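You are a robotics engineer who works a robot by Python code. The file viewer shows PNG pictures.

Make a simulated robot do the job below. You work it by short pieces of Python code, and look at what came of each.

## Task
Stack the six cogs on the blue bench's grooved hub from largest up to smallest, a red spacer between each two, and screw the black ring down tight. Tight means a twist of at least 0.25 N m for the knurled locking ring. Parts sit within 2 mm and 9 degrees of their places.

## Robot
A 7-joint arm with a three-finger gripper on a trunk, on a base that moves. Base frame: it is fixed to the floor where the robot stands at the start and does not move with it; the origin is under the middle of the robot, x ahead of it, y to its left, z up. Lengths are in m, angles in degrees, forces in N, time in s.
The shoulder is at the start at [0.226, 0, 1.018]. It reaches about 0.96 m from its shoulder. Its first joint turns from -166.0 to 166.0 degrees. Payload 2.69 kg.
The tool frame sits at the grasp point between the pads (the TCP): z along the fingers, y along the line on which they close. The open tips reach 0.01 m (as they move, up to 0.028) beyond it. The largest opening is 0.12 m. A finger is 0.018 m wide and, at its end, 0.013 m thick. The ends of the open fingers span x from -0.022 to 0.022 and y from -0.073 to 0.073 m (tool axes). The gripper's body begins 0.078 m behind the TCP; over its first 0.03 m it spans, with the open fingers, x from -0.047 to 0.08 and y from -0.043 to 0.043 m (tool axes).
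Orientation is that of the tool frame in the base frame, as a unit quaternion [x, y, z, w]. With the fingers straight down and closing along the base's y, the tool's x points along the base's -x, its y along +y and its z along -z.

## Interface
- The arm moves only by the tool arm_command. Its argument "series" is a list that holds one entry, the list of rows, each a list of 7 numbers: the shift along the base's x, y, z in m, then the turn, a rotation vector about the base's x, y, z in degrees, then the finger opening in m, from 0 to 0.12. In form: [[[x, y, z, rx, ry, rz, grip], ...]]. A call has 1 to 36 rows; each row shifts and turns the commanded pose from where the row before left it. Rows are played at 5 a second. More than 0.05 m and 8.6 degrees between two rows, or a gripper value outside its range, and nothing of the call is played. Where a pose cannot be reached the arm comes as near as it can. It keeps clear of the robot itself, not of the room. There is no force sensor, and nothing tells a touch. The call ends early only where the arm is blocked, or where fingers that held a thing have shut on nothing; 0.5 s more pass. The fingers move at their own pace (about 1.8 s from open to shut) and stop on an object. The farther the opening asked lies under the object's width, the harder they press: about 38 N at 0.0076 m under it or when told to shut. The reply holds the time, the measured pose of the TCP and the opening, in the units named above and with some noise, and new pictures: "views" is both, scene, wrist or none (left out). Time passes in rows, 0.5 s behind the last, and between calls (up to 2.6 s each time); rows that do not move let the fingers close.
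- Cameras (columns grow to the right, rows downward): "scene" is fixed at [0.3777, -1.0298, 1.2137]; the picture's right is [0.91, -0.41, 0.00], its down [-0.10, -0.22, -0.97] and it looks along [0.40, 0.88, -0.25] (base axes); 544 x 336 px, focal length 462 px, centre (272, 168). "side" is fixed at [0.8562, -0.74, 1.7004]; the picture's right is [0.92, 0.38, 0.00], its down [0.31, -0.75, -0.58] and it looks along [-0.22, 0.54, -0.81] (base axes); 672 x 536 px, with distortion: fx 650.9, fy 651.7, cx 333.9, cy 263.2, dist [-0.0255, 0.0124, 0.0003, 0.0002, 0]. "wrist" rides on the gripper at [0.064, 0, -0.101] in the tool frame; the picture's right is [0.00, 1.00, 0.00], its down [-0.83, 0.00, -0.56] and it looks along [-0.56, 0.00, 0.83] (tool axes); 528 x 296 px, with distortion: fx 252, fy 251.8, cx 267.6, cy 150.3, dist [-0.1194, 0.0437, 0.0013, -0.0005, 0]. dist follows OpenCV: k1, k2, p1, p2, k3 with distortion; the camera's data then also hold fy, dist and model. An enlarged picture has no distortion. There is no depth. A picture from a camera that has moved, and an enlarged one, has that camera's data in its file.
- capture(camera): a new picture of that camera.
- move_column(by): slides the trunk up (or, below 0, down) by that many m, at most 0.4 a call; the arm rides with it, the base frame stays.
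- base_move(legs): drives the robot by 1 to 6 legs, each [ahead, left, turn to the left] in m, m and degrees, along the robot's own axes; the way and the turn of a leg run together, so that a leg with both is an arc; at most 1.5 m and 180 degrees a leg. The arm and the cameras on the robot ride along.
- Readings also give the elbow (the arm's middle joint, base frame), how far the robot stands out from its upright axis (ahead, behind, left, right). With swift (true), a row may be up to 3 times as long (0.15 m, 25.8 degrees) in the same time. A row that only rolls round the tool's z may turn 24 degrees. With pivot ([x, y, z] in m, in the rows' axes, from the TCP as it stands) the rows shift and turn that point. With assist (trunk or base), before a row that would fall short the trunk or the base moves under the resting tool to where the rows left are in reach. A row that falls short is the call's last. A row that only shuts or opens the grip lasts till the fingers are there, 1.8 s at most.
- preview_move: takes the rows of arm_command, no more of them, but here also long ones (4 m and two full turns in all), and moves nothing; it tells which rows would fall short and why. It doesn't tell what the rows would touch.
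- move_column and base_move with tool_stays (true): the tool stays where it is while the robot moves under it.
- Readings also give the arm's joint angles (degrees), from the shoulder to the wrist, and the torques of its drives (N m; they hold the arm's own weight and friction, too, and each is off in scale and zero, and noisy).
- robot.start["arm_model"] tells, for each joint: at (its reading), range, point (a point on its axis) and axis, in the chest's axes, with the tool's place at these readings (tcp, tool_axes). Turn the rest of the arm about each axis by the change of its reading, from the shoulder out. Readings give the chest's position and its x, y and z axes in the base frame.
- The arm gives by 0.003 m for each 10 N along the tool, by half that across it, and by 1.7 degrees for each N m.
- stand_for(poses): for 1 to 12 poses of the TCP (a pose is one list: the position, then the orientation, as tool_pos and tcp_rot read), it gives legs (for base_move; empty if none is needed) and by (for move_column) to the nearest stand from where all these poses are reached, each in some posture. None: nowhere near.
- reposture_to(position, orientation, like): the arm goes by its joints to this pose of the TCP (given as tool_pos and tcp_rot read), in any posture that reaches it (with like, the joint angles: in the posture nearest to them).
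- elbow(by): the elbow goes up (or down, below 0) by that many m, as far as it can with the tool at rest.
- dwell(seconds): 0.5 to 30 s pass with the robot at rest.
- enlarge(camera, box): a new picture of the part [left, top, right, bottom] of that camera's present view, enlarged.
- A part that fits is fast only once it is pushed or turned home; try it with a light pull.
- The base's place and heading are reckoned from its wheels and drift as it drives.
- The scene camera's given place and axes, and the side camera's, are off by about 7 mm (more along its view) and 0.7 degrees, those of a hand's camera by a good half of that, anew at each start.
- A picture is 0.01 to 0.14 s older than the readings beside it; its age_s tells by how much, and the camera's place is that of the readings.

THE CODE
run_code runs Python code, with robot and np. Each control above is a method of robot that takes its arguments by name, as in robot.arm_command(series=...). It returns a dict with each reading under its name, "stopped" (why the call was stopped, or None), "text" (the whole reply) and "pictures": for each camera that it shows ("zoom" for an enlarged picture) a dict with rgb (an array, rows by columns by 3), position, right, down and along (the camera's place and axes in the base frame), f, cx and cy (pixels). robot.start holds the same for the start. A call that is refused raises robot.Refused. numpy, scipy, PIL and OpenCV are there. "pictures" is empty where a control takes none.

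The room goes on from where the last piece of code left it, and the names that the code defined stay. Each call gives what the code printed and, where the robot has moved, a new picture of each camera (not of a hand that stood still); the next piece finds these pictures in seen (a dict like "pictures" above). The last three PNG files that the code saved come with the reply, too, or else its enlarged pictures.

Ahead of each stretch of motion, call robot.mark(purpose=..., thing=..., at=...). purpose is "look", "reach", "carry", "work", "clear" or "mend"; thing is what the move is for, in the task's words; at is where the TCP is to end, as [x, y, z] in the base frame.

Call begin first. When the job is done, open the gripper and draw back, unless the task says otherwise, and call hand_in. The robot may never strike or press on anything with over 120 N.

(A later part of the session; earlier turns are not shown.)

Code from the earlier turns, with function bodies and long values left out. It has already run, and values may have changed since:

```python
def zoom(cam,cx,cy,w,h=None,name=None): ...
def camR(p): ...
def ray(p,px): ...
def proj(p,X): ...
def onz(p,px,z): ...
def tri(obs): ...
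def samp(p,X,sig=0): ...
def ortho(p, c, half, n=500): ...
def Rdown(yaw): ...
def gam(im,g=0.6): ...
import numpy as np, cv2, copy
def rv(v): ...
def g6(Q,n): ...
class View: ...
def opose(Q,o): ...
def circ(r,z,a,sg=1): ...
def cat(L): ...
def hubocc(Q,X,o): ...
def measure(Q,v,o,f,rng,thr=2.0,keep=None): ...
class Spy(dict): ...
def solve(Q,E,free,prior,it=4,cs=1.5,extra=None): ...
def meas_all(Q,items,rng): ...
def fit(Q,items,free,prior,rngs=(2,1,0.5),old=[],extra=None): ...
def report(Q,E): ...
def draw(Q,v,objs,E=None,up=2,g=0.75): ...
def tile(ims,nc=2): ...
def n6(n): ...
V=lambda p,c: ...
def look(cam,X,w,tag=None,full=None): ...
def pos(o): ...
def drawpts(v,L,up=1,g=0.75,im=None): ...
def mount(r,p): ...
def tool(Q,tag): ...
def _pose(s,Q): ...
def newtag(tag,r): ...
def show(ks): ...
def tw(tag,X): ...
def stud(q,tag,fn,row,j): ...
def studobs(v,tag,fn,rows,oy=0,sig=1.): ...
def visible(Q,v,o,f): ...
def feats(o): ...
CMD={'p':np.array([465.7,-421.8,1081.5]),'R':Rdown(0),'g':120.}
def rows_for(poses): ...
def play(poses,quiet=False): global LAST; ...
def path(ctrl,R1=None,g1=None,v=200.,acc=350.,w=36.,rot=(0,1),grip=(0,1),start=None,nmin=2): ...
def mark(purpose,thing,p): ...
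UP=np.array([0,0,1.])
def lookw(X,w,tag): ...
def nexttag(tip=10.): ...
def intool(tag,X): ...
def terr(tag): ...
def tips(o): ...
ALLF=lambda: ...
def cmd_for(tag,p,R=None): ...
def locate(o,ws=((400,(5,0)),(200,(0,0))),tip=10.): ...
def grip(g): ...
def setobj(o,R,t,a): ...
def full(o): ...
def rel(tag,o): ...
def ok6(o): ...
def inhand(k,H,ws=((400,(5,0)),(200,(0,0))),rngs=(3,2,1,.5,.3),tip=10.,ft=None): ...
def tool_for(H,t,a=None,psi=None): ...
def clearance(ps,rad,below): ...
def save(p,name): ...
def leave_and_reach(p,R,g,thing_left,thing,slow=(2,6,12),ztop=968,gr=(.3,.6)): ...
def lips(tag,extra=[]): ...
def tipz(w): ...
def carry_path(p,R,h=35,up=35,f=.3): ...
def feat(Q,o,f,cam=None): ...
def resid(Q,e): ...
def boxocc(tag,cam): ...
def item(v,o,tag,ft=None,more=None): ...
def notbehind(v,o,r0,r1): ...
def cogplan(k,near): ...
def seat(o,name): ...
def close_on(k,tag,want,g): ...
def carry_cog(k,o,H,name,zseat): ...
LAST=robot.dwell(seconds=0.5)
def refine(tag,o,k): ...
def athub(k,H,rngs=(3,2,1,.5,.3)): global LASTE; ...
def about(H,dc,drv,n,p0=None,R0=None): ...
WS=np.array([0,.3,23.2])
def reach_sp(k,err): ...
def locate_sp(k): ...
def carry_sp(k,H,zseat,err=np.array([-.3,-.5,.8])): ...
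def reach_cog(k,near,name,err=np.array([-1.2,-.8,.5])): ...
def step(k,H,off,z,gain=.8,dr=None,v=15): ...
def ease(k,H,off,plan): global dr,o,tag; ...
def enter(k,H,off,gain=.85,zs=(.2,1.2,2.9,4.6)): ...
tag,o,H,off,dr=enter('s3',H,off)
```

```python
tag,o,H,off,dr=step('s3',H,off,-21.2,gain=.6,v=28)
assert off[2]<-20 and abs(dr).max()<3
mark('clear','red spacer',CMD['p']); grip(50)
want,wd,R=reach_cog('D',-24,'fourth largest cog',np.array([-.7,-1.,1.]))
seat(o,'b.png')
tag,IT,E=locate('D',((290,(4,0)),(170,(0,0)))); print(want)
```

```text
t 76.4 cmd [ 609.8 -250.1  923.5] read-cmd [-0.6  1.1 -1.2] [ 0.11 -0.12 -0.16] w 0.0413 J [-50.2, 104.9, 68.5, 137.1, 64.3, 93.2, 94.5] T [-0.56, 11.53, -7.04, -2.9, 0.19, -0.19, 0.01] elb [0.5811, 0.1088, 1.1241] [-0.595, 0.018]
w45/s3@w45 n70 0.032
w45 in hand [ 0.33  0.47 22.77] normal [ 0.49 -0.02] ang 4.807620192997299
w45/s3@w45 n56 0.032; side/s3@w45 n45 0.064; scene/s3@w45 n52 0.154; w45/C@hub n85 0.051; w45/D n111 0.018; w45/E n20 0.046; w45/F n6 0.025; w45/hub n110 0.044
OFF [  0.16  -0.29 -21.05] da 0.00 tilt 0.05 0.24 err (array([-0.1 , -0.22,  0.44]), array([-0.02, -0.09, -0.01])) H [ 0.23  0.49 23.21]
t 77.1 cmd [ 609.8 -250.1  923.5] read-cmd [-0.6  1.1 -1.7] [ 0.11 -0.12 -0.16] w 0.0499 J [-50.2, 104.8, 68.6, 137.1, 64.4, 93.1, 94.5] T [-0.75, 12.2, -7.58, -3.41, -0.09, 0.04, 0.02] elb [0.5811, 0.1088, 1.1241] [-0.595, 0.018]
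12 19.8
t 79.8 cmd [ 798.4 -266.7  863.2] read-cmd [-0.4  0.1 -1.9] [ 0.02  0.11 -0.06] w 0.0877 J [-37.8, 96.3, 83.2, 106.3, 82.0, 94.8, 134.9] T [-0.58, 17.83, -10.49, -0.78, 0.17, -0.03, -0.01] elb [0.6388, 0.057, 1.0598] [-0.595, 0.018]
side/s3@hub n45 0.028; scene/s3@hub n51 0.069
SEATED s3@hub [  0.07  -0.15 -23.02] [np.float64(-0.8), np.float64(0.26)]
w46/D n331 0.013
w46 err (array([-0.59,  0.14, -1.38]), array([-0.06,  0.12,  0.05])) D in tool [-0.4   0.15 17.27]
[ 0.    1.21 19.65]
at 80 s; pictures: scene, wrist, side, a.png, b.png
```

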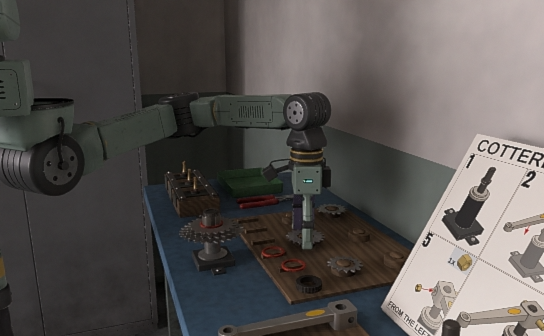

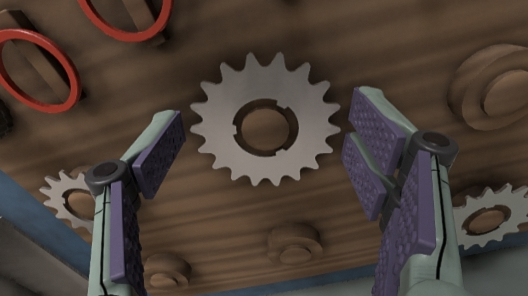

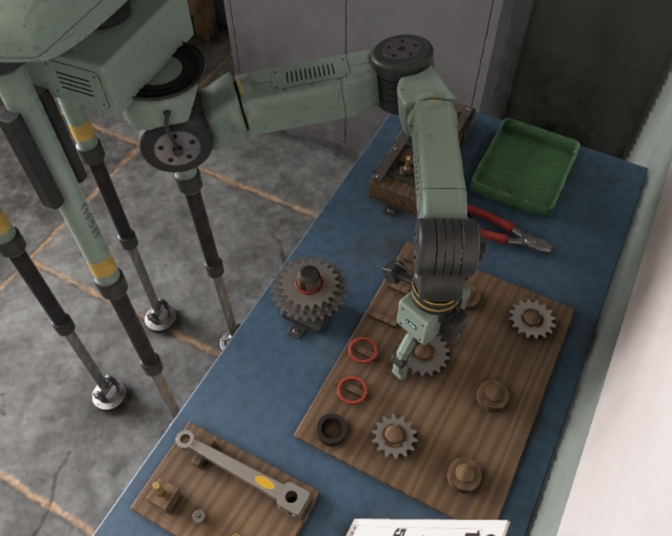

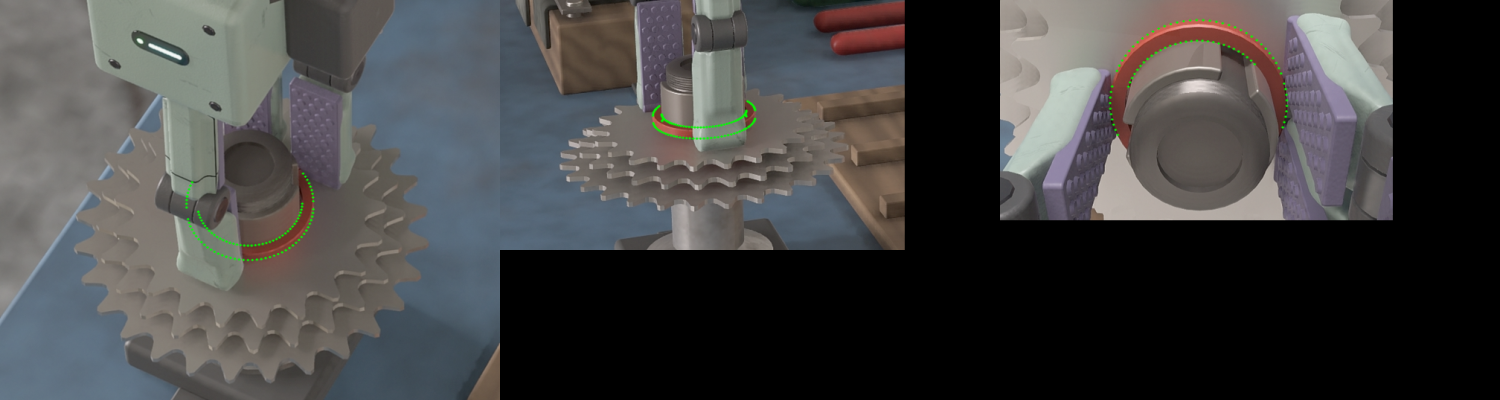

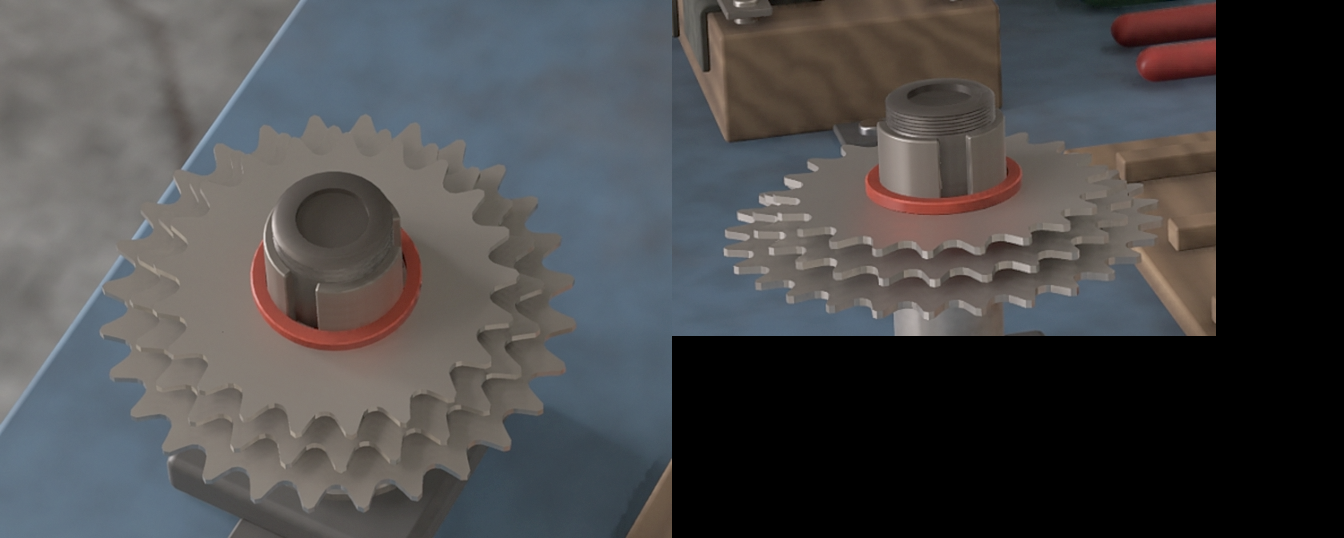

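```python
tag,o,IT,E,H=close_on('D',tag,want+[0,-.3,-.5],wd-8.5)
assert abs(LAST['gripper_width']*1000-wd+1.7)<2 and np.linalg.norm(H[1]-want)<2 and abs(H[0][:2,2]).max()<0.04
ERRH=np.array([-.3,-.3,.5])
tag,o,H,off,dr=carry_cog('D',o,H,'fourth largest cog',-21.1)
H,off,ok=ease('D',H,off,[(2.3,.65,4),(-3.8,.75,.8),(-8.5,.6,.55)])
```

```text
t 81.1 cmd [ 798.5 -267.6  865. ] read-cmd [-0.8  0.3 -1.2] [0.02 0.11 0.05] w 0.0759 J [-37.7, 96.5, 83.0, 106.3, 81.7, 94.9, 134.7] T [-0.72, 17.42, -10.21, -1.2, 0.12, 0.01, 0.0] elb [0.6381, 0.056, 1.0614] [-0.595, 0.018]
w47/D@w47 n326 0.018
w47 in hand [-0.47  0.51 19.84] normal [ 0.04 -0.35] ang 29.989392689384978
12 23.5 [-179.65   -0.04  174.47]
t 84.0 cmd [ 609.2 -249.6  946.1] read-cmd [-0.7  0.3 -2. ] [ 0.01  0.05 -0.31] w 0.0759 J [-50.6, 105.9, 65.1, 135.5, 61.0, 94.8, 96.0] T [-0.65, 11.67, -7.52, -3.6, 0.14, -0.13, 0.04] elb [0.5755, 0.1105, 1.131] [-0.595, 0.018]
w48/D@w48 n298 0.020
w48 in hand [-0.48  0.52 19.86] normal [ 0.13 -0.35] ang 29.99922338901322
w48/D@w48 n287 0.024; side/D@w48 n67 0.030; scene/D@w48 n106 0.055; w48/E n75 0.024; w48/hub n107 0.032
OFF [-0.31  0.4   4.02] da -0.30 tilt -0.15 -0.06 err (array([-0.62,  0.12, -0.44]), array([-0.07, -0.02, -0.28])) H [-0.46  0.52 19.87]
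t 84.6 cmd [ 609.4 -249.9  944.4] read-cmd [-0.2  1.5 -0.6] [ 0.01  0.05 -0.31] w 0.0759 J [-50.5, 105.8, 65.4, 135.4, 61.3, 94.8, 96.1] T [-0.35, 11.71, -7.37, -3.95, 0.13, -0.07, 0.03] elb [0.5791, 0.1083, 1.1301] [-0.595, 0.018]
w49/D@w49 n293 0.020
w49 in hand [-0.47  0.52 19.83] normal [ 0.07 -0.35] ang 29.98868180508172
w49/D@w49 n289 0.020; side/D@w49 n68 0.017; scene/D@w49 n105 0.031; w49/E n67 0.025; w49/hub n105 0.037
OFF [0.67 0.04 2.64] da -0.33 tilt -0.07 0.01 err (array([ 0.17,  0.  , -0.14]), array([-0.01,  0.02, -0.31])) H [-0.46  0.51 19.83]
t 85.7 cmd [ 608.9 -249.9  937.9] read-cmd [-0.3  0.6 -1. ] [ 0.13  0.16 -0.31] w 0.0759 J [-50.3, 105.5, 66.3, 135.8, 62.1, 94.3, 95.8] T [-0.32, 11.6, -7.71, -4.19, 0.68, -0.47, 0.02] elb [0.583, 0.1072, 1.128] [-0.595, 0.018]
w50/D@w50 n290 0.017
w50 in hand [-0.5   0.51 19.88] normal [ 0.04 -0.31] ang 29.98237207688072
w50/D@w50 n287 0.022; side/D@w50 n74 0.016; scene/D@w50 n103 0.039; w50/E n72 0.022; w50/hub n112 0.032
OFF [ 0.21 -0.41 -3.69] da -0.33 tilt 0.03 0.20 err (array([ 0.26, -0.45, -0.08]), array([ 0.07,  0.11, -0.32])) H [-0.45  0.52 19.79]
t 86.5 cmd [ 608.8 -249.7  933.1] read-cmd [0.6 0.1 0.1] [ 0.01  0.05 -0.31] w 0.0759 J [-50.5, 105.2, 66.9, 136.4, 62.8, 93.8, 95.7] T [-0.55, 11.89, -7.21, -3.48, 0.15, -0.23, -0.04] elb [0.5796, 0.1116, 1.1252] [-0.595, 0.018]
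w51/D@w51 n274 0.026
w51 in hand [-0.43  0.52 19.8 ] normal [ 0.02 -0.33] ang 29.990655647928303
w51/D@w51 n261 0.027; side/D@w51 n58 0.029; scene/D@w51 n89 0.028; w51/E n49 0.030; w51/hub n116 0.043
OFF [ 0.09 -0.27 -8.5 ] da -0.34 tilt -0.05 0.10 err (array([ 0.28, -0.54, -0.13]), array([-0.01, -0.02, -0.3 ])) H [-0.39  0.52 19.73]
at 87 s; pictures: scene, wrist, side, a.png
```

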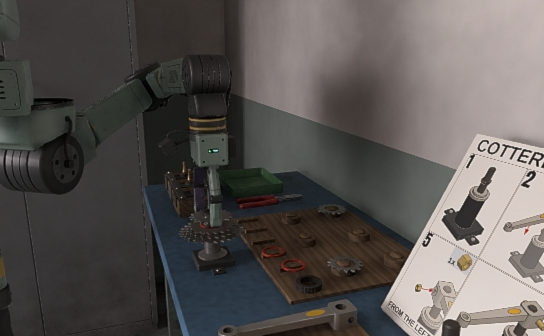

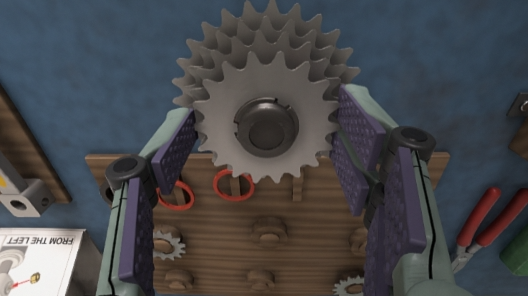

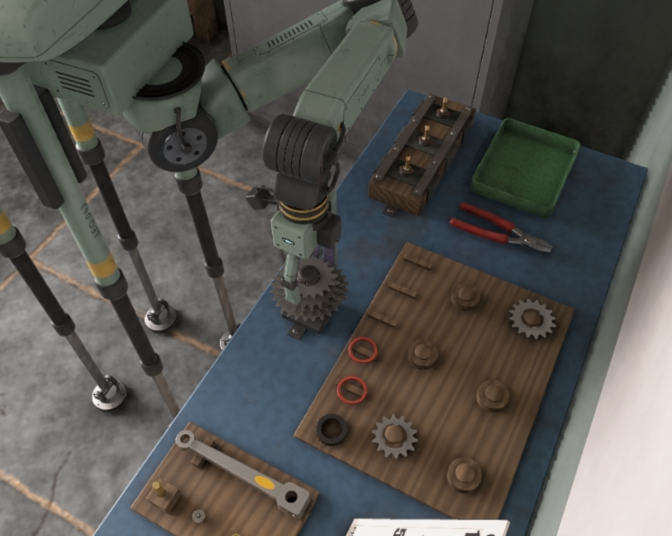

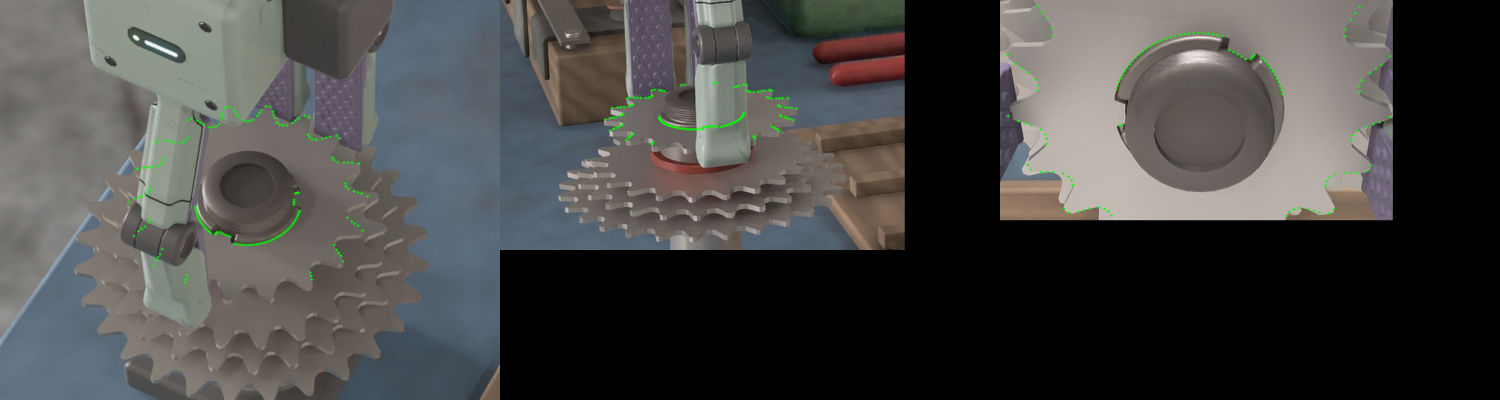

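```python
tag,o,H,off,dr=step('D',H,off,-20.9,gain=.6,v=28)
assert off[2]<-19.7 and abs(dr).max()<2.5
mark('clear','fourth largest cog',CMD['p']); grip(87)
reach_sp('s2',np.array([-.8,-.6,.3]))
seat(o,'b.png')
tag=locate_sp('s2')
```

```text
t 87.8 cmd [ 608.7 -249.5  920.7] read-cmd [ 0.3  0.1 -0.7] [ 0.   -0.06 -0.31] w 0.0759 J [-50.4, 104.4, 68.6, 137.3, 64.5, 92.9, 95.4] T [-0.76, 11.74, -7.61, -3.12, 0.09, -0.03, 0.02] elb [0.581, 0.1083, 1.1231] [-0.595, 0.018]
w52/D@w52 n256 0.026
w52 in hand [-0.43  0.53 19.8 ] normal [-0.07 -0.31] ang 29.9671504992362
w52/D@w52 n245 0.025; side/D@w52 n58 0.022; scene/D@w52 n84 0.028; w52/E n14 0.057; w52/hub n93 0.023
OFF [  0.16  -0.21 -20.44] da -0.31 tilt -0.05 0.08 err (array([ 0.39, -0.6 ,  0.35]), array([-0.07, -0.04, -0.31])) H [-0.4   0.5  19.75]
t 88.4 cmd [ 608.7 -249.5  920.7] read-cmd [ 0.3  0.1 -0.8] [0.12 0.05 0.03] w 0.0868 J [-50.5, 104.5, 68.6, 137.3, 64.5, 92.9, 95.0] T [-0.32, 11.42, -7.22, -3.06, 0.2, 0.04, 0.11] elb [0.5789, 0.1074, 1.122] [-0.595, 0.018]
10 19.1
t 90.7 cmd [ 714.8 -294.4  863. ] read-cmd [-0.7  0.8  1. ] [ 0.    0.   -0.16] w 0.05 J [-39.0, 101.5, 83.7, 120.6, 77.1, 89.5, 102.8] T [-0.53, 15.39, -9.84, -1.3, 0.17, -0.08, -0.01] elb [0.632, 0.057, 1.0929] [-0.595, 0.018]
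side/D@hub n70 0.027; scene/D@hub n67 0.049
SEATED D@hub [  0.08  -0.27 -21.04] [np.float64(0.14), np.float64(-0.05), np.float64(24.23)]
w53/s2 n151 0.041; w53/F n54 0.027
err (array([-1.38,  1.09,  1.08]), array([-0.14, -0.26, -0.09])) in tool [-0.61 -1.28 23.99]
at 91 s; pictures: scene, wrist, side, a.png, b.png
```

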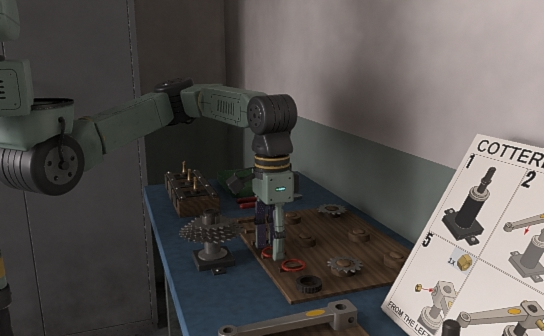

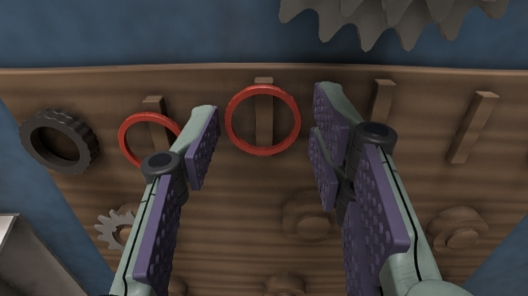

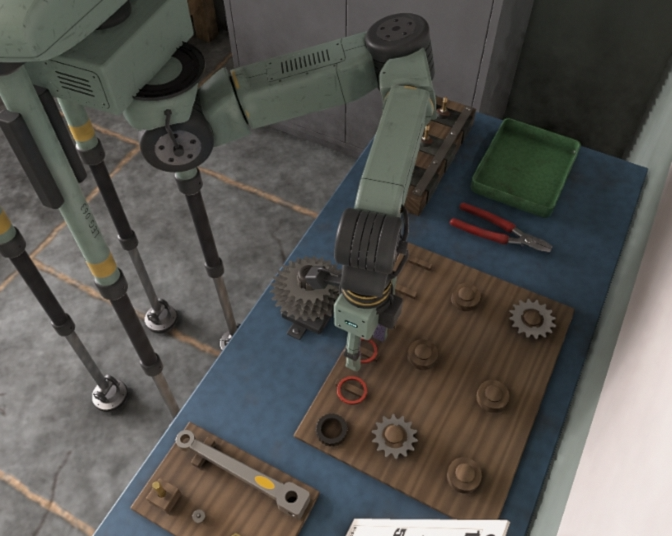

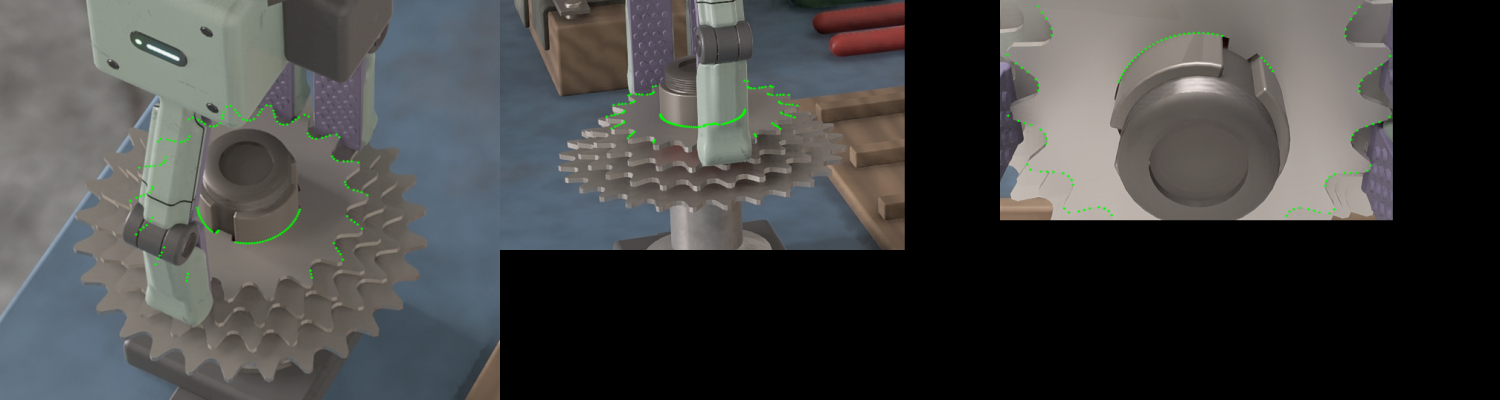

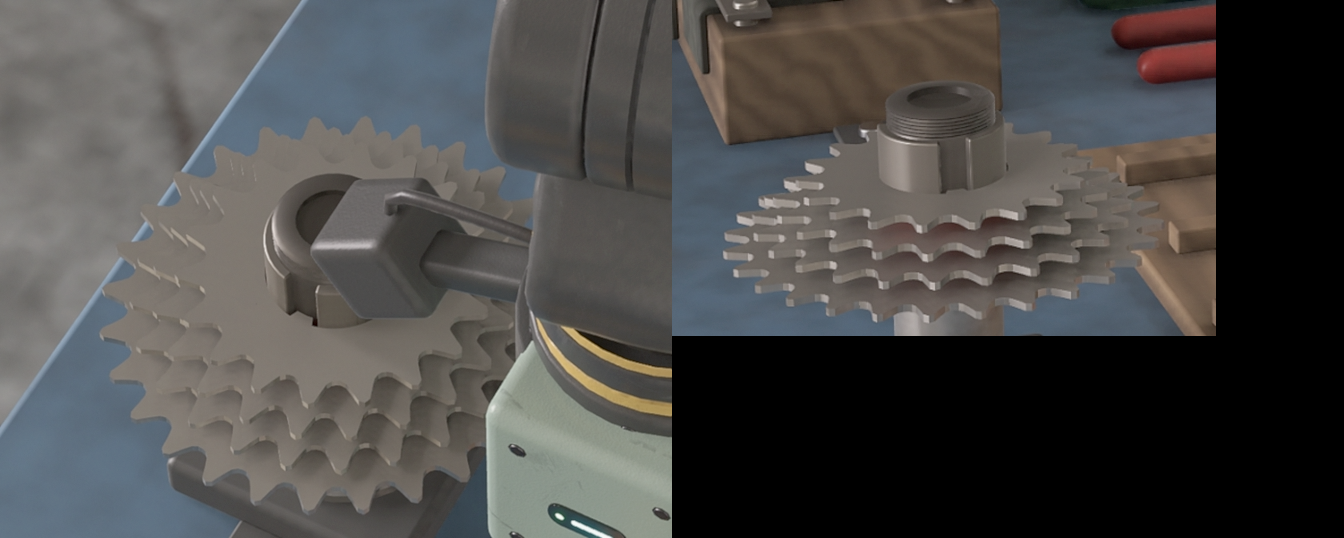

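```python
tag,o,IT,E,H=close_on('s2',tag,WS+[-.3,-.5,.5],36.5)
assert 0.039<LAST['gripper_width']<0.043 and np.linalg.norm(H[1]-WS)<2 and abs(H[0][:2,2]).max()<0.05
tag,o,H,off,dr=carry_sp('s2',H,-17,np.array([0,-.4,0]))
H,off,ok=ease('s2',H,off,[(-2.2,.5,3)])
if ok and np.linalg.norm(off[:2])<1.1: tag,o,H,off,dr=enter('s2',H,off,.7)
```

```text
t 92.1 cmd [ 715.  -295.5  862.7] read-cmd [-1.1  1.1  0.8] [-0.   -0.11 -0.16] w 0.0415 J [-38.8, 101.4, 83.8, 120.6, 77.2, 89.4, 102.6] T [-0.94, 14.87, -9.83, -1.86, 0.03, -0.05, 0.05] elb [0.6303, 0.0621, 1.095] [-0.595, 0.018]
w54/s2@w54 n144 0.048
w54 in hand [-1.01  0.26 23.09] normal [-0.74  0.  ] ang 5.087969512569234
11 24.8
min dist below cogs 112.18125686236927
t 94.7 cmd [ 608.3 -249.3  947.3] read-cmd [ 1.2 -0.6  0.4] [-0.   -0.11 -0.16] w 0.0415 J [-50.5, 106.6, 64.9, 135.3, 60.7, 94.7, 95.1] T [-0.88, 11.47, -7.51, -3.62, 0.07, -0.14, 0.05] elb [0.5757, 0.1064, 1.1356] [-0.595, 0.018]
w55/s2@w55 n148 0.060
w55 in hand [-1.11  0.26 23.22] normal [0.28 0.26] ang 5.088494136522933
w55/s2@w55 n127 0.065; side/s2@w55 n69 0.050; scene/s2@w55 n61 0.077; w55/D@hub n35 0.047; w55/E n35 0.059; w55/F n4 0.049; w55/hub n112 0.044
OFF [ 0.36 -0.57  1.64] da 0.00 tilt 0.54 0.04 err (array([ 0.16, -0.96, -0.62]), array([-0.15, -0.22, -0.  ])) H [-1.12  0.32 23.34]
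t 95.6 cmd [ 608.2 -249.1  943.5] read-cmd [ 1.1  0.7 -1.9] [-0.   -0.11 -0.16] w 0.0415 J [-50.7, 106.3, 65.3, 135.8, 61.2, 94.5, 95.1] T [-0.32, 11.44, -7.19, -3.57, 0.14, -0.08, 0.03] elb [0.5773, 0.1092, 1.1318] [-0.595, 0.018]
w56/s2@w56 n125 0.058
w56 in hand [-0.97  0.33 23.03] normal [-1.43 -0.17] ang 4.934891645909655
w56/s2@w56 n110 0.059; side/s2@w56 n65 0.086; scene/s2@w56 n62 0.099; w56/D@hub n48 0.043; w56/E n38 0.033; w56/F n4 0.103; w56/hub n108 0.021
OFF [-0.11  0.84 -2.4 ] da 0.00 tilt -0.35 0.33 err (array([-0.17,  0.13, -0.66]), array([-0.15, -0.22, -0.02])) H [-1.16  0.36 23.5 ]
t 96.8 cmd [ 608.2 -249.6  938.9] read-cmd [-0.2  0.9 -1.2] [-0.   -0.11 -0.16] w 0.0415 J [-50.5, 106.1, 66.0, 136.1, 61.9, 94.1, 94.9] T [-0.84, 11.3, -7.23, -4.1, 0.16, -0.06, -0.05] elb [0.5789, 0.1069, 1.1325] [-0.595, 0.018]
w57/s2@w57 n111 0.039
w57 in hand [-1.11  0.27 23.57] normal [-0.49 -0.2 ] ang 4.791349721450988
w57/s2@w57 n98 0.037; side/s2@w57 n36 0.046; scene/s2@w57 n57 0.108; w57/D@hub n66 0.035; w57/E n44 0.046; w57/hub n114 0.025
OFF [ 0.16 -0.31 -6.94] da 0.00 tilt -0.38 0.04 err (array([ 0.01, -0.37, -0.42]), array([-0.18, -0.24, -0.02])) H [-1.16  0.31 23.68]
at 97 s; pictures: scene, wrist, side, a.png
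```

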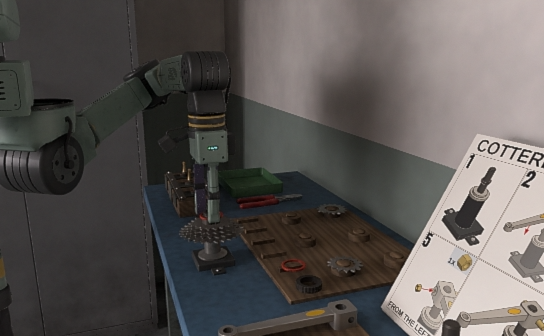

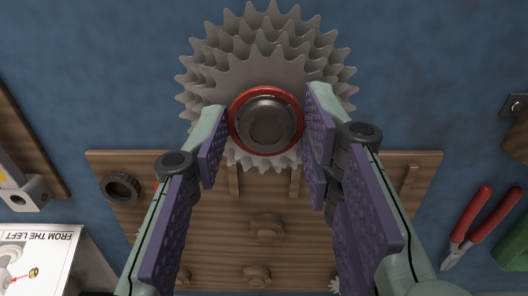

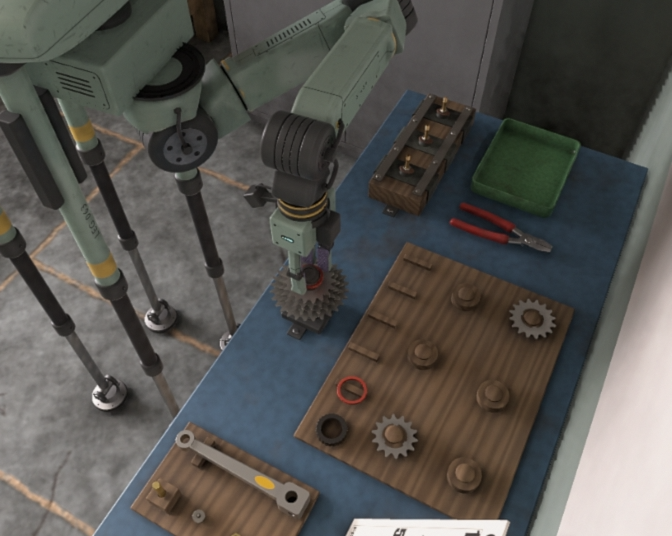

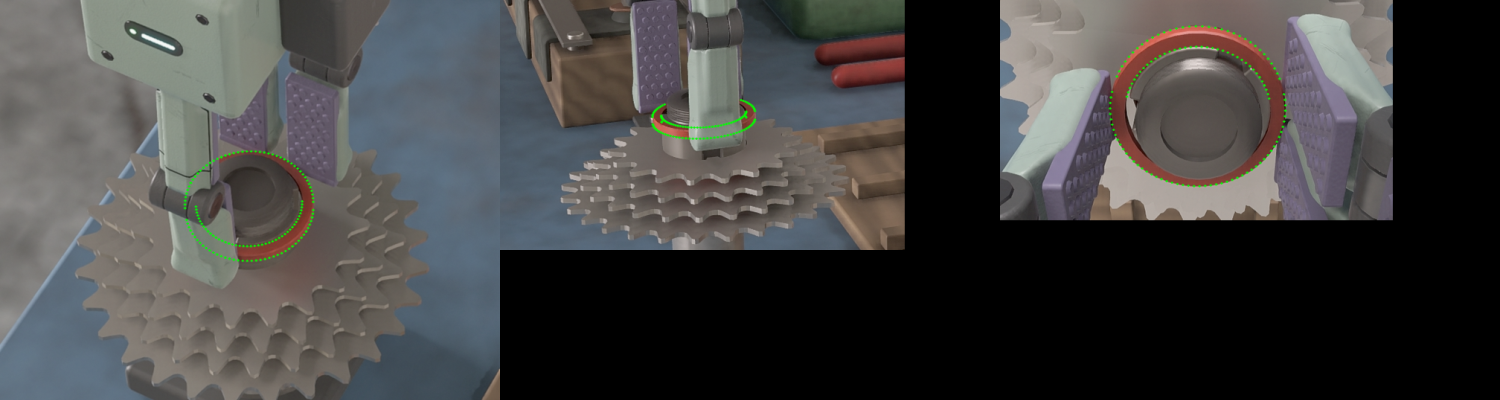

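```python
tag,o,H,off,dr=step('s2',H,off,-16.1,gain=.6,v=28)
assert off[2]<-15 and abs(dr).max()<3
mark('clear','red spacer',CMD['p']); grip(50)
want,wd,R=reach_cog('E',23,'fifth largest cog',np.array([-.6,-1.,.3]))
seat(o,'b.png')
tag,IT,E=locate('E',((260,(4,0)),(170,(0,0)))); print(want)
```

```text
t 98.0 cmd [ 608.1 -249.5  929.7] read-cmd [-0.7 -0.3 -0.1] [-0.   -0.11 -0.16] w 0.0415 J [-50.6, 105.5, 67.2, 137.0, 63.0, 93.4, 94.6] T [-0.33, 12.02, -7.63, -2.9, -0.15, -0.02, 0.05] elb [0.5768, 0.1102, 1.1267] [-0.595, 0.018]
w58/s2@w58 n57 0.072
w58 in hand [-1.21  0.32 23.17] normal [-4.48  0.54] ang 4.788927928882705
w58/s2@w58 n69 0.030; side/s2@w58 n42 0.073; scene/s2@w58 n49 0.170; w58/D@hub n71 0.018; w58/E n25 0.038; w58/F n4 0.010; w58/hub n115 0.045
OFF [ -0.57  -0.01 -16.03] da 0.00 tilt -0.16 0.40 err (array([-0.73, -0.26, -0.21]), array([-0.12, -0.19, -0.02])) H [-1.29  0.31 23.82]
t 98.8 cmd [ 608.1 -249.5  929.7] read-cmd [-0.7 -0.4 -0.1] [-0.   -0.11 -0.16] w 0.0496 J [-50.6, 105.5, 67.2, 137.0, 63.0, 93.4, 94.6] T [-0.65, 12.26, -7.63, -3.42, 0.09, -0.01, 0.03] elb [0.5772, 0.1091, 1.1267] [-0.595, 0.018]
15 18.1
t 102.1 cmd [ 935.4 -148.9  865.3] read-cmd [-1.5  0.1  1.6] [ 0.02 -0.11 -0.34] w 0.0793 J [-38.1, 98.0, 87.2, 77.8, 82.8, 94.4, 117.1] T [-0.48, 21.28, -9.76, -0.53, 0.21, -0.14, -0.01] elb [0.6381, 0.0561, 1.0701] [-0.595, 0.018]
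side/s2@hub n47 0.028; scene/s2@hub n51 0.058
SEATED s2@hub [ -0.52  -0.01 -17.85] [np.float64(-0.72), np.float64(0.07)]
w59/E n311 0.018
w59 err (array([-2.41, -0.02,  2.54]), array([-0.06, -0.15, -0.22])) E in tool [-1.25 -0.19 23.3 ]
[ 0.    1.37 21.06]
at 102 s; pictures: scene, wrist, side, a.png, b.png
```

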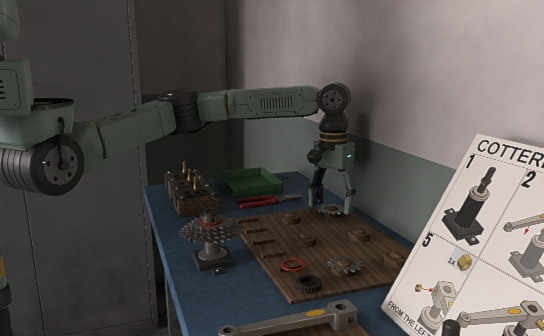

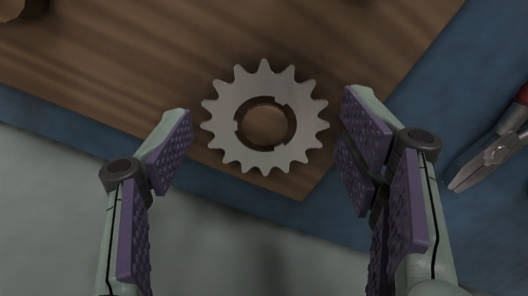

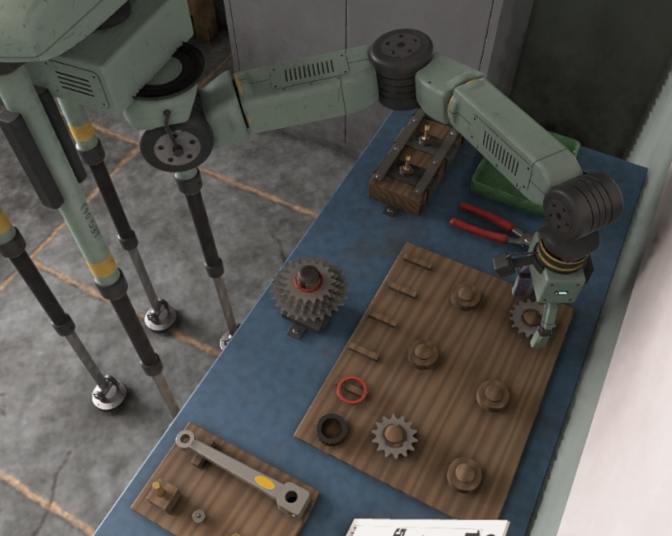

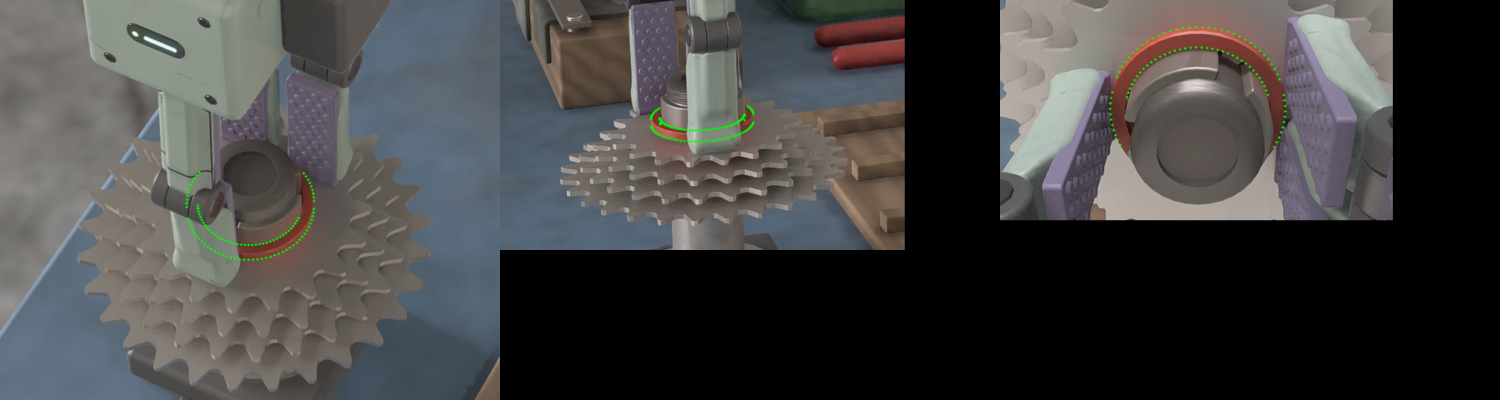

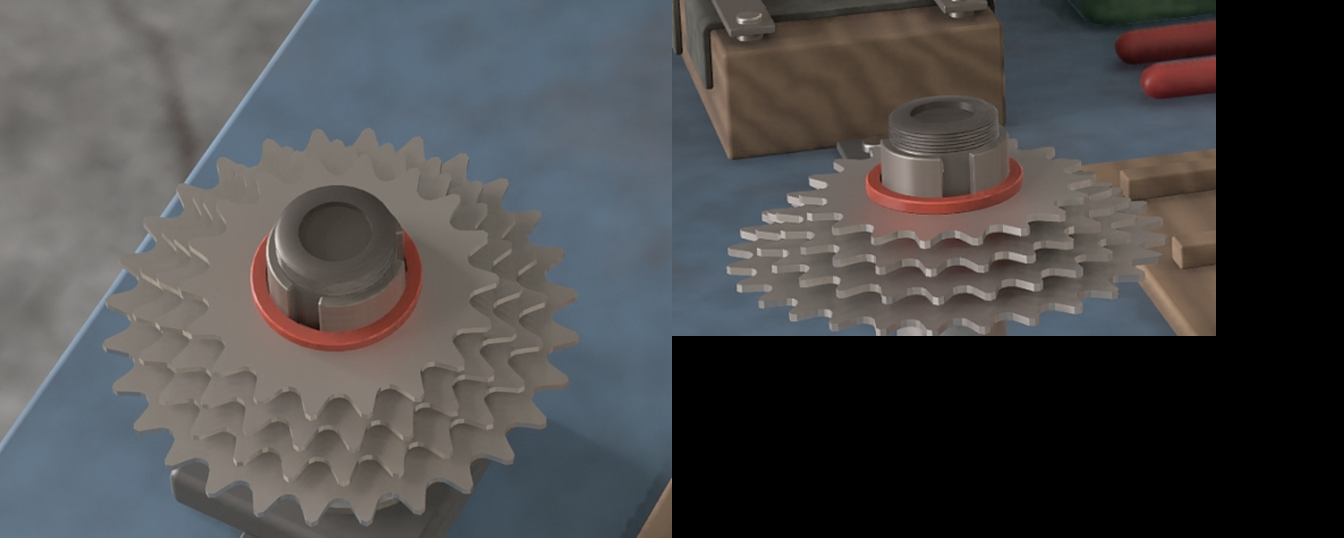

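```python
def partial(k,tag,want,g=.75): return want+(1-g)*(intool(tag,pos(k))-want)
tag,o,IT,E,H=close_on('E',tag,partial('E',tag,want+[0,-.4,0]),wd-8.5)
assert abs(LAST['gripper_width']*1000-wd+1.7)<2 and np.linalg.norm(H[1]-want)<2.2 and abs(H[0][:2,2]).max()<0.04
ERRH=np.array([-.1,-.4,.2])
tag,o,H,off,dr=carry_cog('E',o,H,'fifth largest cog',-15.6)
H,off,ok=ease('E',H,off,[(2.3,.6,4),(-3.8,.75,.8),(-8.5,.6,.55)])
```

```text
t 103.3 cmd [ 936.6 -149.3  863.6] read-cmd [-0.9  0.4  1.8] [ 0.02 -0.11 -0.34] w 0.0675 J [-37.7, 97.8, 87.4, 77.3, 83.0, 94.2, 117.3] T [-0.65, 22.18, -9.48, -0.93, 0.03, -0.07, 0.01] elb [0.6395, 0.0567, 1.0713] [-0.595, 0.018]
w60/E@w60 n311 0.017
w60 in hand [ 0.04  0.52 21.11] normal [-0.15 -0.14] ang 30.120773577085437
17 21.9 [-179.86    0.15  174.34]
t 107.2 cmd [ 609.4 -249.6  947.6] read-cmd [-0.1  0.8 -0.6] [-0.2  -0.08 -0.07] w 0.0675 J [-50.7, 106.0, 64.8, 135.5, 61.0, 94.8, 96.0] T [-0.08, 12.18, -7.69, -3.69, 0.08, -0.07, -0.02] elb [0.5764, 0.1126, 1.1306] [-0.595, 0.018]
w61/E@w61 n270 0.021
w61 in hand [ 0.03  0.51 21.14] normal [-0.04 -0.13] ang 30.095377359615654
w61/E@w61 n249 0.025; side/E@w61 n60 0.015; scene/E@w61 n92 0.044; w61/hub n105 0.029
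OFF [-0.29  0.58  4.22] da -0.15 tilt -0.40 -0.10 err (array([-0.41,  0.31, -0.56]), array([-0.34, -0.09, -0.11])) H [ 0.06  0.51 21.12]
t 107.9 cmd [ 609.6 -250.   945.7] read-cmd [ 1.   1.1 -0.3] [-0.2  -0.08 -0.07] w 0.0675 J [-50.5, 105.9, 65.1, 135.4, 61.3, 94.8, 96.0] T [-0.86, 11.5, -7.56, -3.69, 0.12, -0.05, 0.02] elb [0.5756, 0.108, 1.1323] [-0.595, 0.018]
w62/E@w62 n271 0.022
w62 in hand [ 0.01  0.51 21.17] normal [-0.06 -0.14] ang 30.104635444039978
w62/E@w62 n262 0.024; side/E@w62 n61 0.016; scene/E@w62 n86 0.027; w62/hub n105 0.029
OFF [ 0.73 -0.18  3.13] da -0.21 tilt -0.33 -0.08 err (array([ 0.42, -0.13,  0.27]), array([-0.26, -0.08, -0.17])) H [ 0.04  0.51 21.13]
t 108.9 cmd [ 609.  -249.8  938.8] read-cmd [-0.4  0.  -1.3] [-0.2  -0.08 -0.07] w 0.0675 J [-50.6, 105.5, 66.1, 136.2, 62.2, 94.2, 95.7] T [-0.85, 11.1, -7.58, -3.11, -0.01, -0.13, -0.02] elb [0.5786, 0.1098, 1.1287] [-0.595, 0.018]
w63/E@w63 n262 0.021
w63 in hand [ 0.02  0.51 21.16] normal [-0.09 -0.09] ang 30.09899822861487
w63/E@w63 n259 0.024; side/E@w63 n62 0.015; scene/E@w63 n87 0.049; w63/hub n105 0.049
OFF [-0.62  0.27 -4.53] da -0.15 tilt -0.36 -0.06 err (array([-0.37,  0.19, -0.5 ]), array([-0.29, -0.08, -0.12])) H [ 0.06  0.51 21.09]
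HALT: offset
at 109 s; pictures: scene, wrist, side, a.png
```

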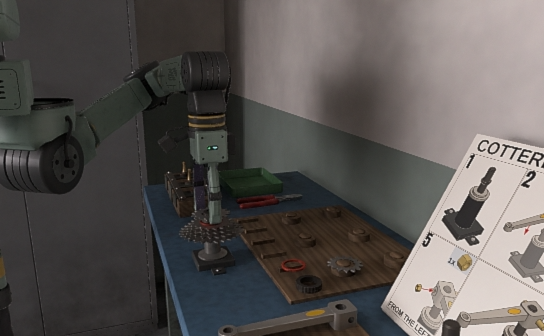

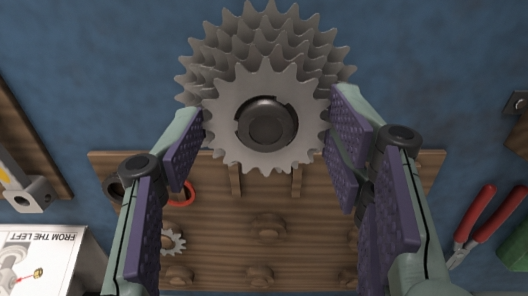

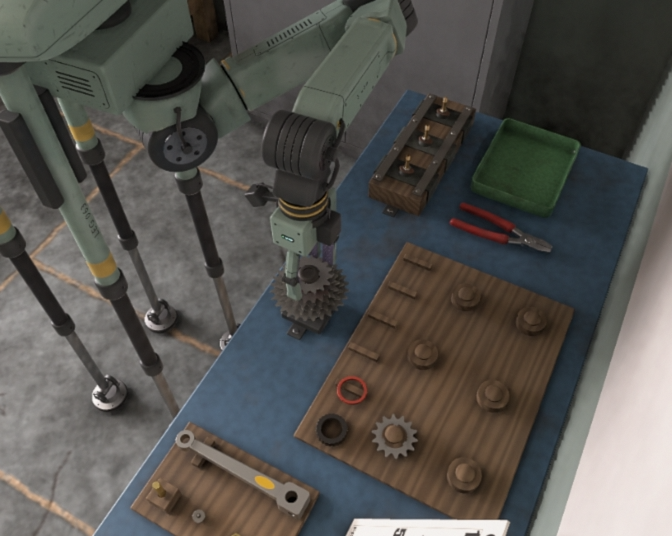

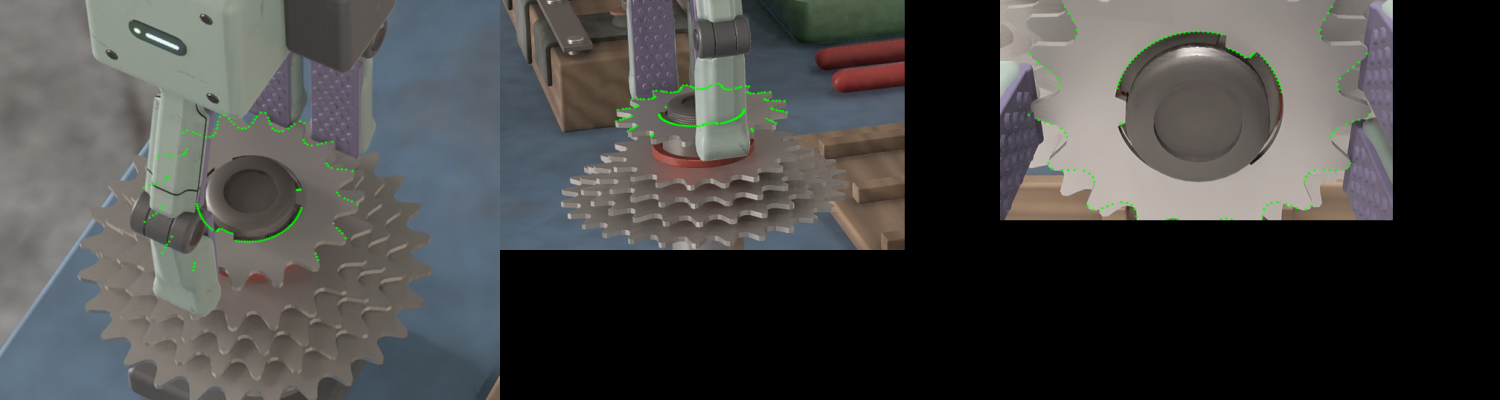

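```python
tag,o,H,off,dr=enter('E',H,off,.6,(.1,1,2.5,4))
```

```text
t 109.9 cmd [ 609.4 -250.   934.8] read-cmd [-0.  -0.5 -1.9] [-0.2  -0.08 -0.07] w 0.0675 J [-50.5, 105.2, 66.7, 136.4, 62.8, 93.8, 95.7] T [-0.95, 12.05, -7.71, -3.5, 0.06, -0.14, 0.04] elb [0.5788, 0.1095, 1.1291] [-0.595, 0.018]
w64/E@w64 n239 0.028
w64 in hand [ 0.11  0.52 21.04] normal [-0.11 -0.12] ang 30.12249972291976
w64/E@w64 n231 0.030; side/E@w64 n62 0.024; scene/E@w64 n70 0.040; w64/hub n109 0.044
OFF [ 0.2  -0.2  -8.63] da -0.17 tilt -0.27 -0.02 err (array([ 0.18, -0.16, -0.75]), array([-0.24, -0.1 , -0.16])) H [ 0.17  0.52 20.93]
at 110 s; pictures: scene, wrist, side, a.png
```

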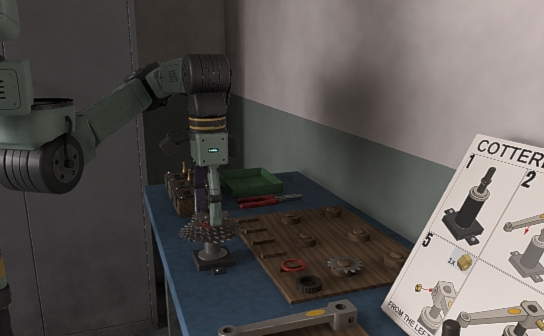

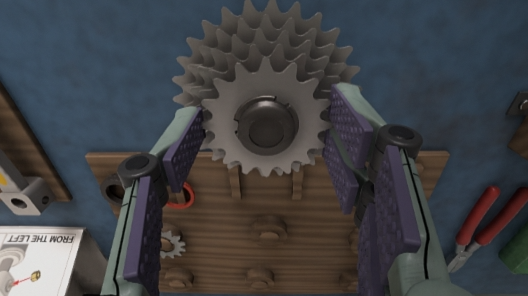

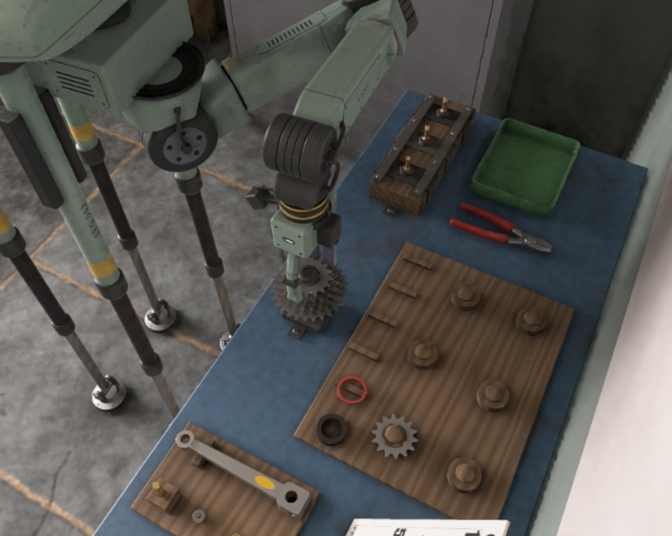

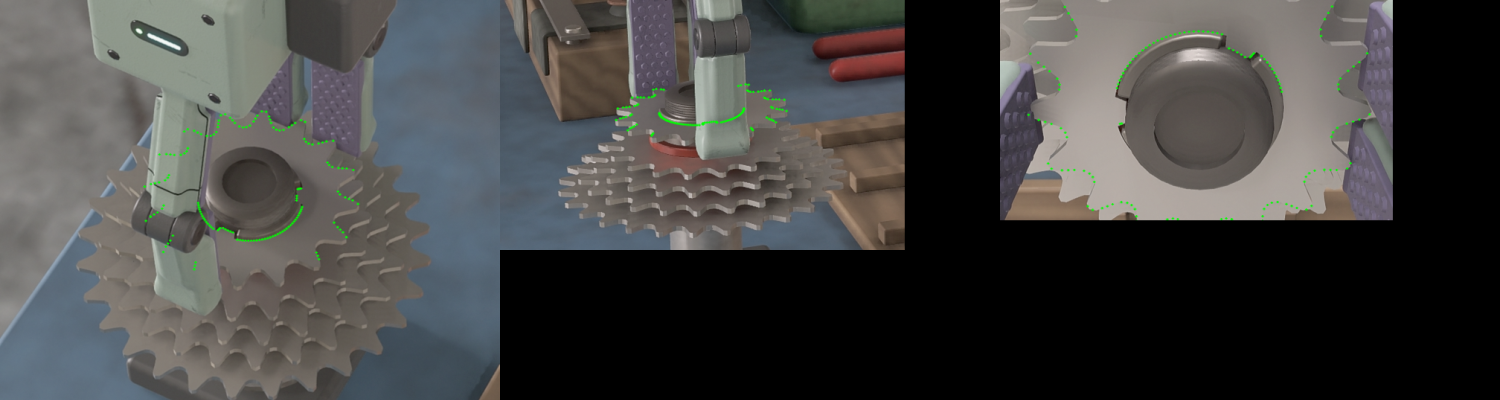

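```python
tag,o,H,off,dr=step('E',H,off,-15.4,gain=.5,v=28)
assert off[2]<-14.2 and abs(dr).max()<2.5
mark('clear','fifth largest cog',CMD['p']); grip(79)
reach_sp('s1',np.array([-.8,-.3,.5]))
seat(o,'b.png')
tag=locate_sp('s1')
```

```text
t 110.9 cmd [ 609.3 -249.9  928. ] read-cmd [-0.3  0.4 -0.5] [-0.32 -0.18 -0.07] w 0.0675 J [-50.7, 104.8, 67.5, 137.2, 63.8, 93.3, 95.3] T [-0.98, 11.05, -6.74, -2.37, -0.55, 0.08, -0.03] elb [0.5796, 0.1117, 1.1231] [-0.595, 0.018]
w65/E@w65 n229 0.028
w65 in hand [ 0.1   0.52 21.05] normal [-0.17 -0.16] ang 30.11322343473798
w65/E@w65 n215 0.028; side/E@w65 n48 0.031; scene/E@w65 n70 0.026; w65/hub n106 0.045
OFF [ -0.36   0.06 -15.04] da -0.12 tilt -0.35 -0.16 err (array([-0.37,  0.06, -0.37]), array([-0.36, -0.29, -0.1 ])) H [ 0.15  0.51 20.95]
t 111.7 cmd [ 609.3 -249.9  928. ] read-cmd [-1.7  0.8 -1. ] [-0.21 -0.3  -0.18] w 0.0788 J [-50.8, 104.8, 67.4, 137.4, 63.8, 93.2, 95.3] T [-0.35, 12.1, -6.99, -3.67, -0.01, -0.03, 0.07] elb [0.5766, 0.1125, 1.1242] [-0.595, 0.018]
11 15.0
t 114.3 cmd [ 723.9 -360.9  862.8] read-cmd [ 1.  -0.6 -1.7] [ 0.22 -0.12 -0.04] w 0.0502 J [-27.5, 103.5, 87.1, 112.6, 76.5, 87.7, 99.7] T [-0.92, 16.09, -10.08, -1.61, 0.15, -0.11, 0.0] elb [0.6614, -0.0047, 1.099] [-0.595, 0.018]
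side/E@hub n48 0.030; scene/E@hub n47 0.031
SEATED E@hub [ -0.22   0.27 -15.78] [np.float64(0.08), np.float64(0.01), np.float64(24.18)]
w66/s1 n155 0.046; w66/F n45 0.017
err (array([ 1.41, -0.05, -1.73]), array([ 0.19, -0.27, -0.04])) in tool [ 2.27 -0.22 20.96]
at 114 s; pictures: scene, wrist, side, a.png, b.png
```

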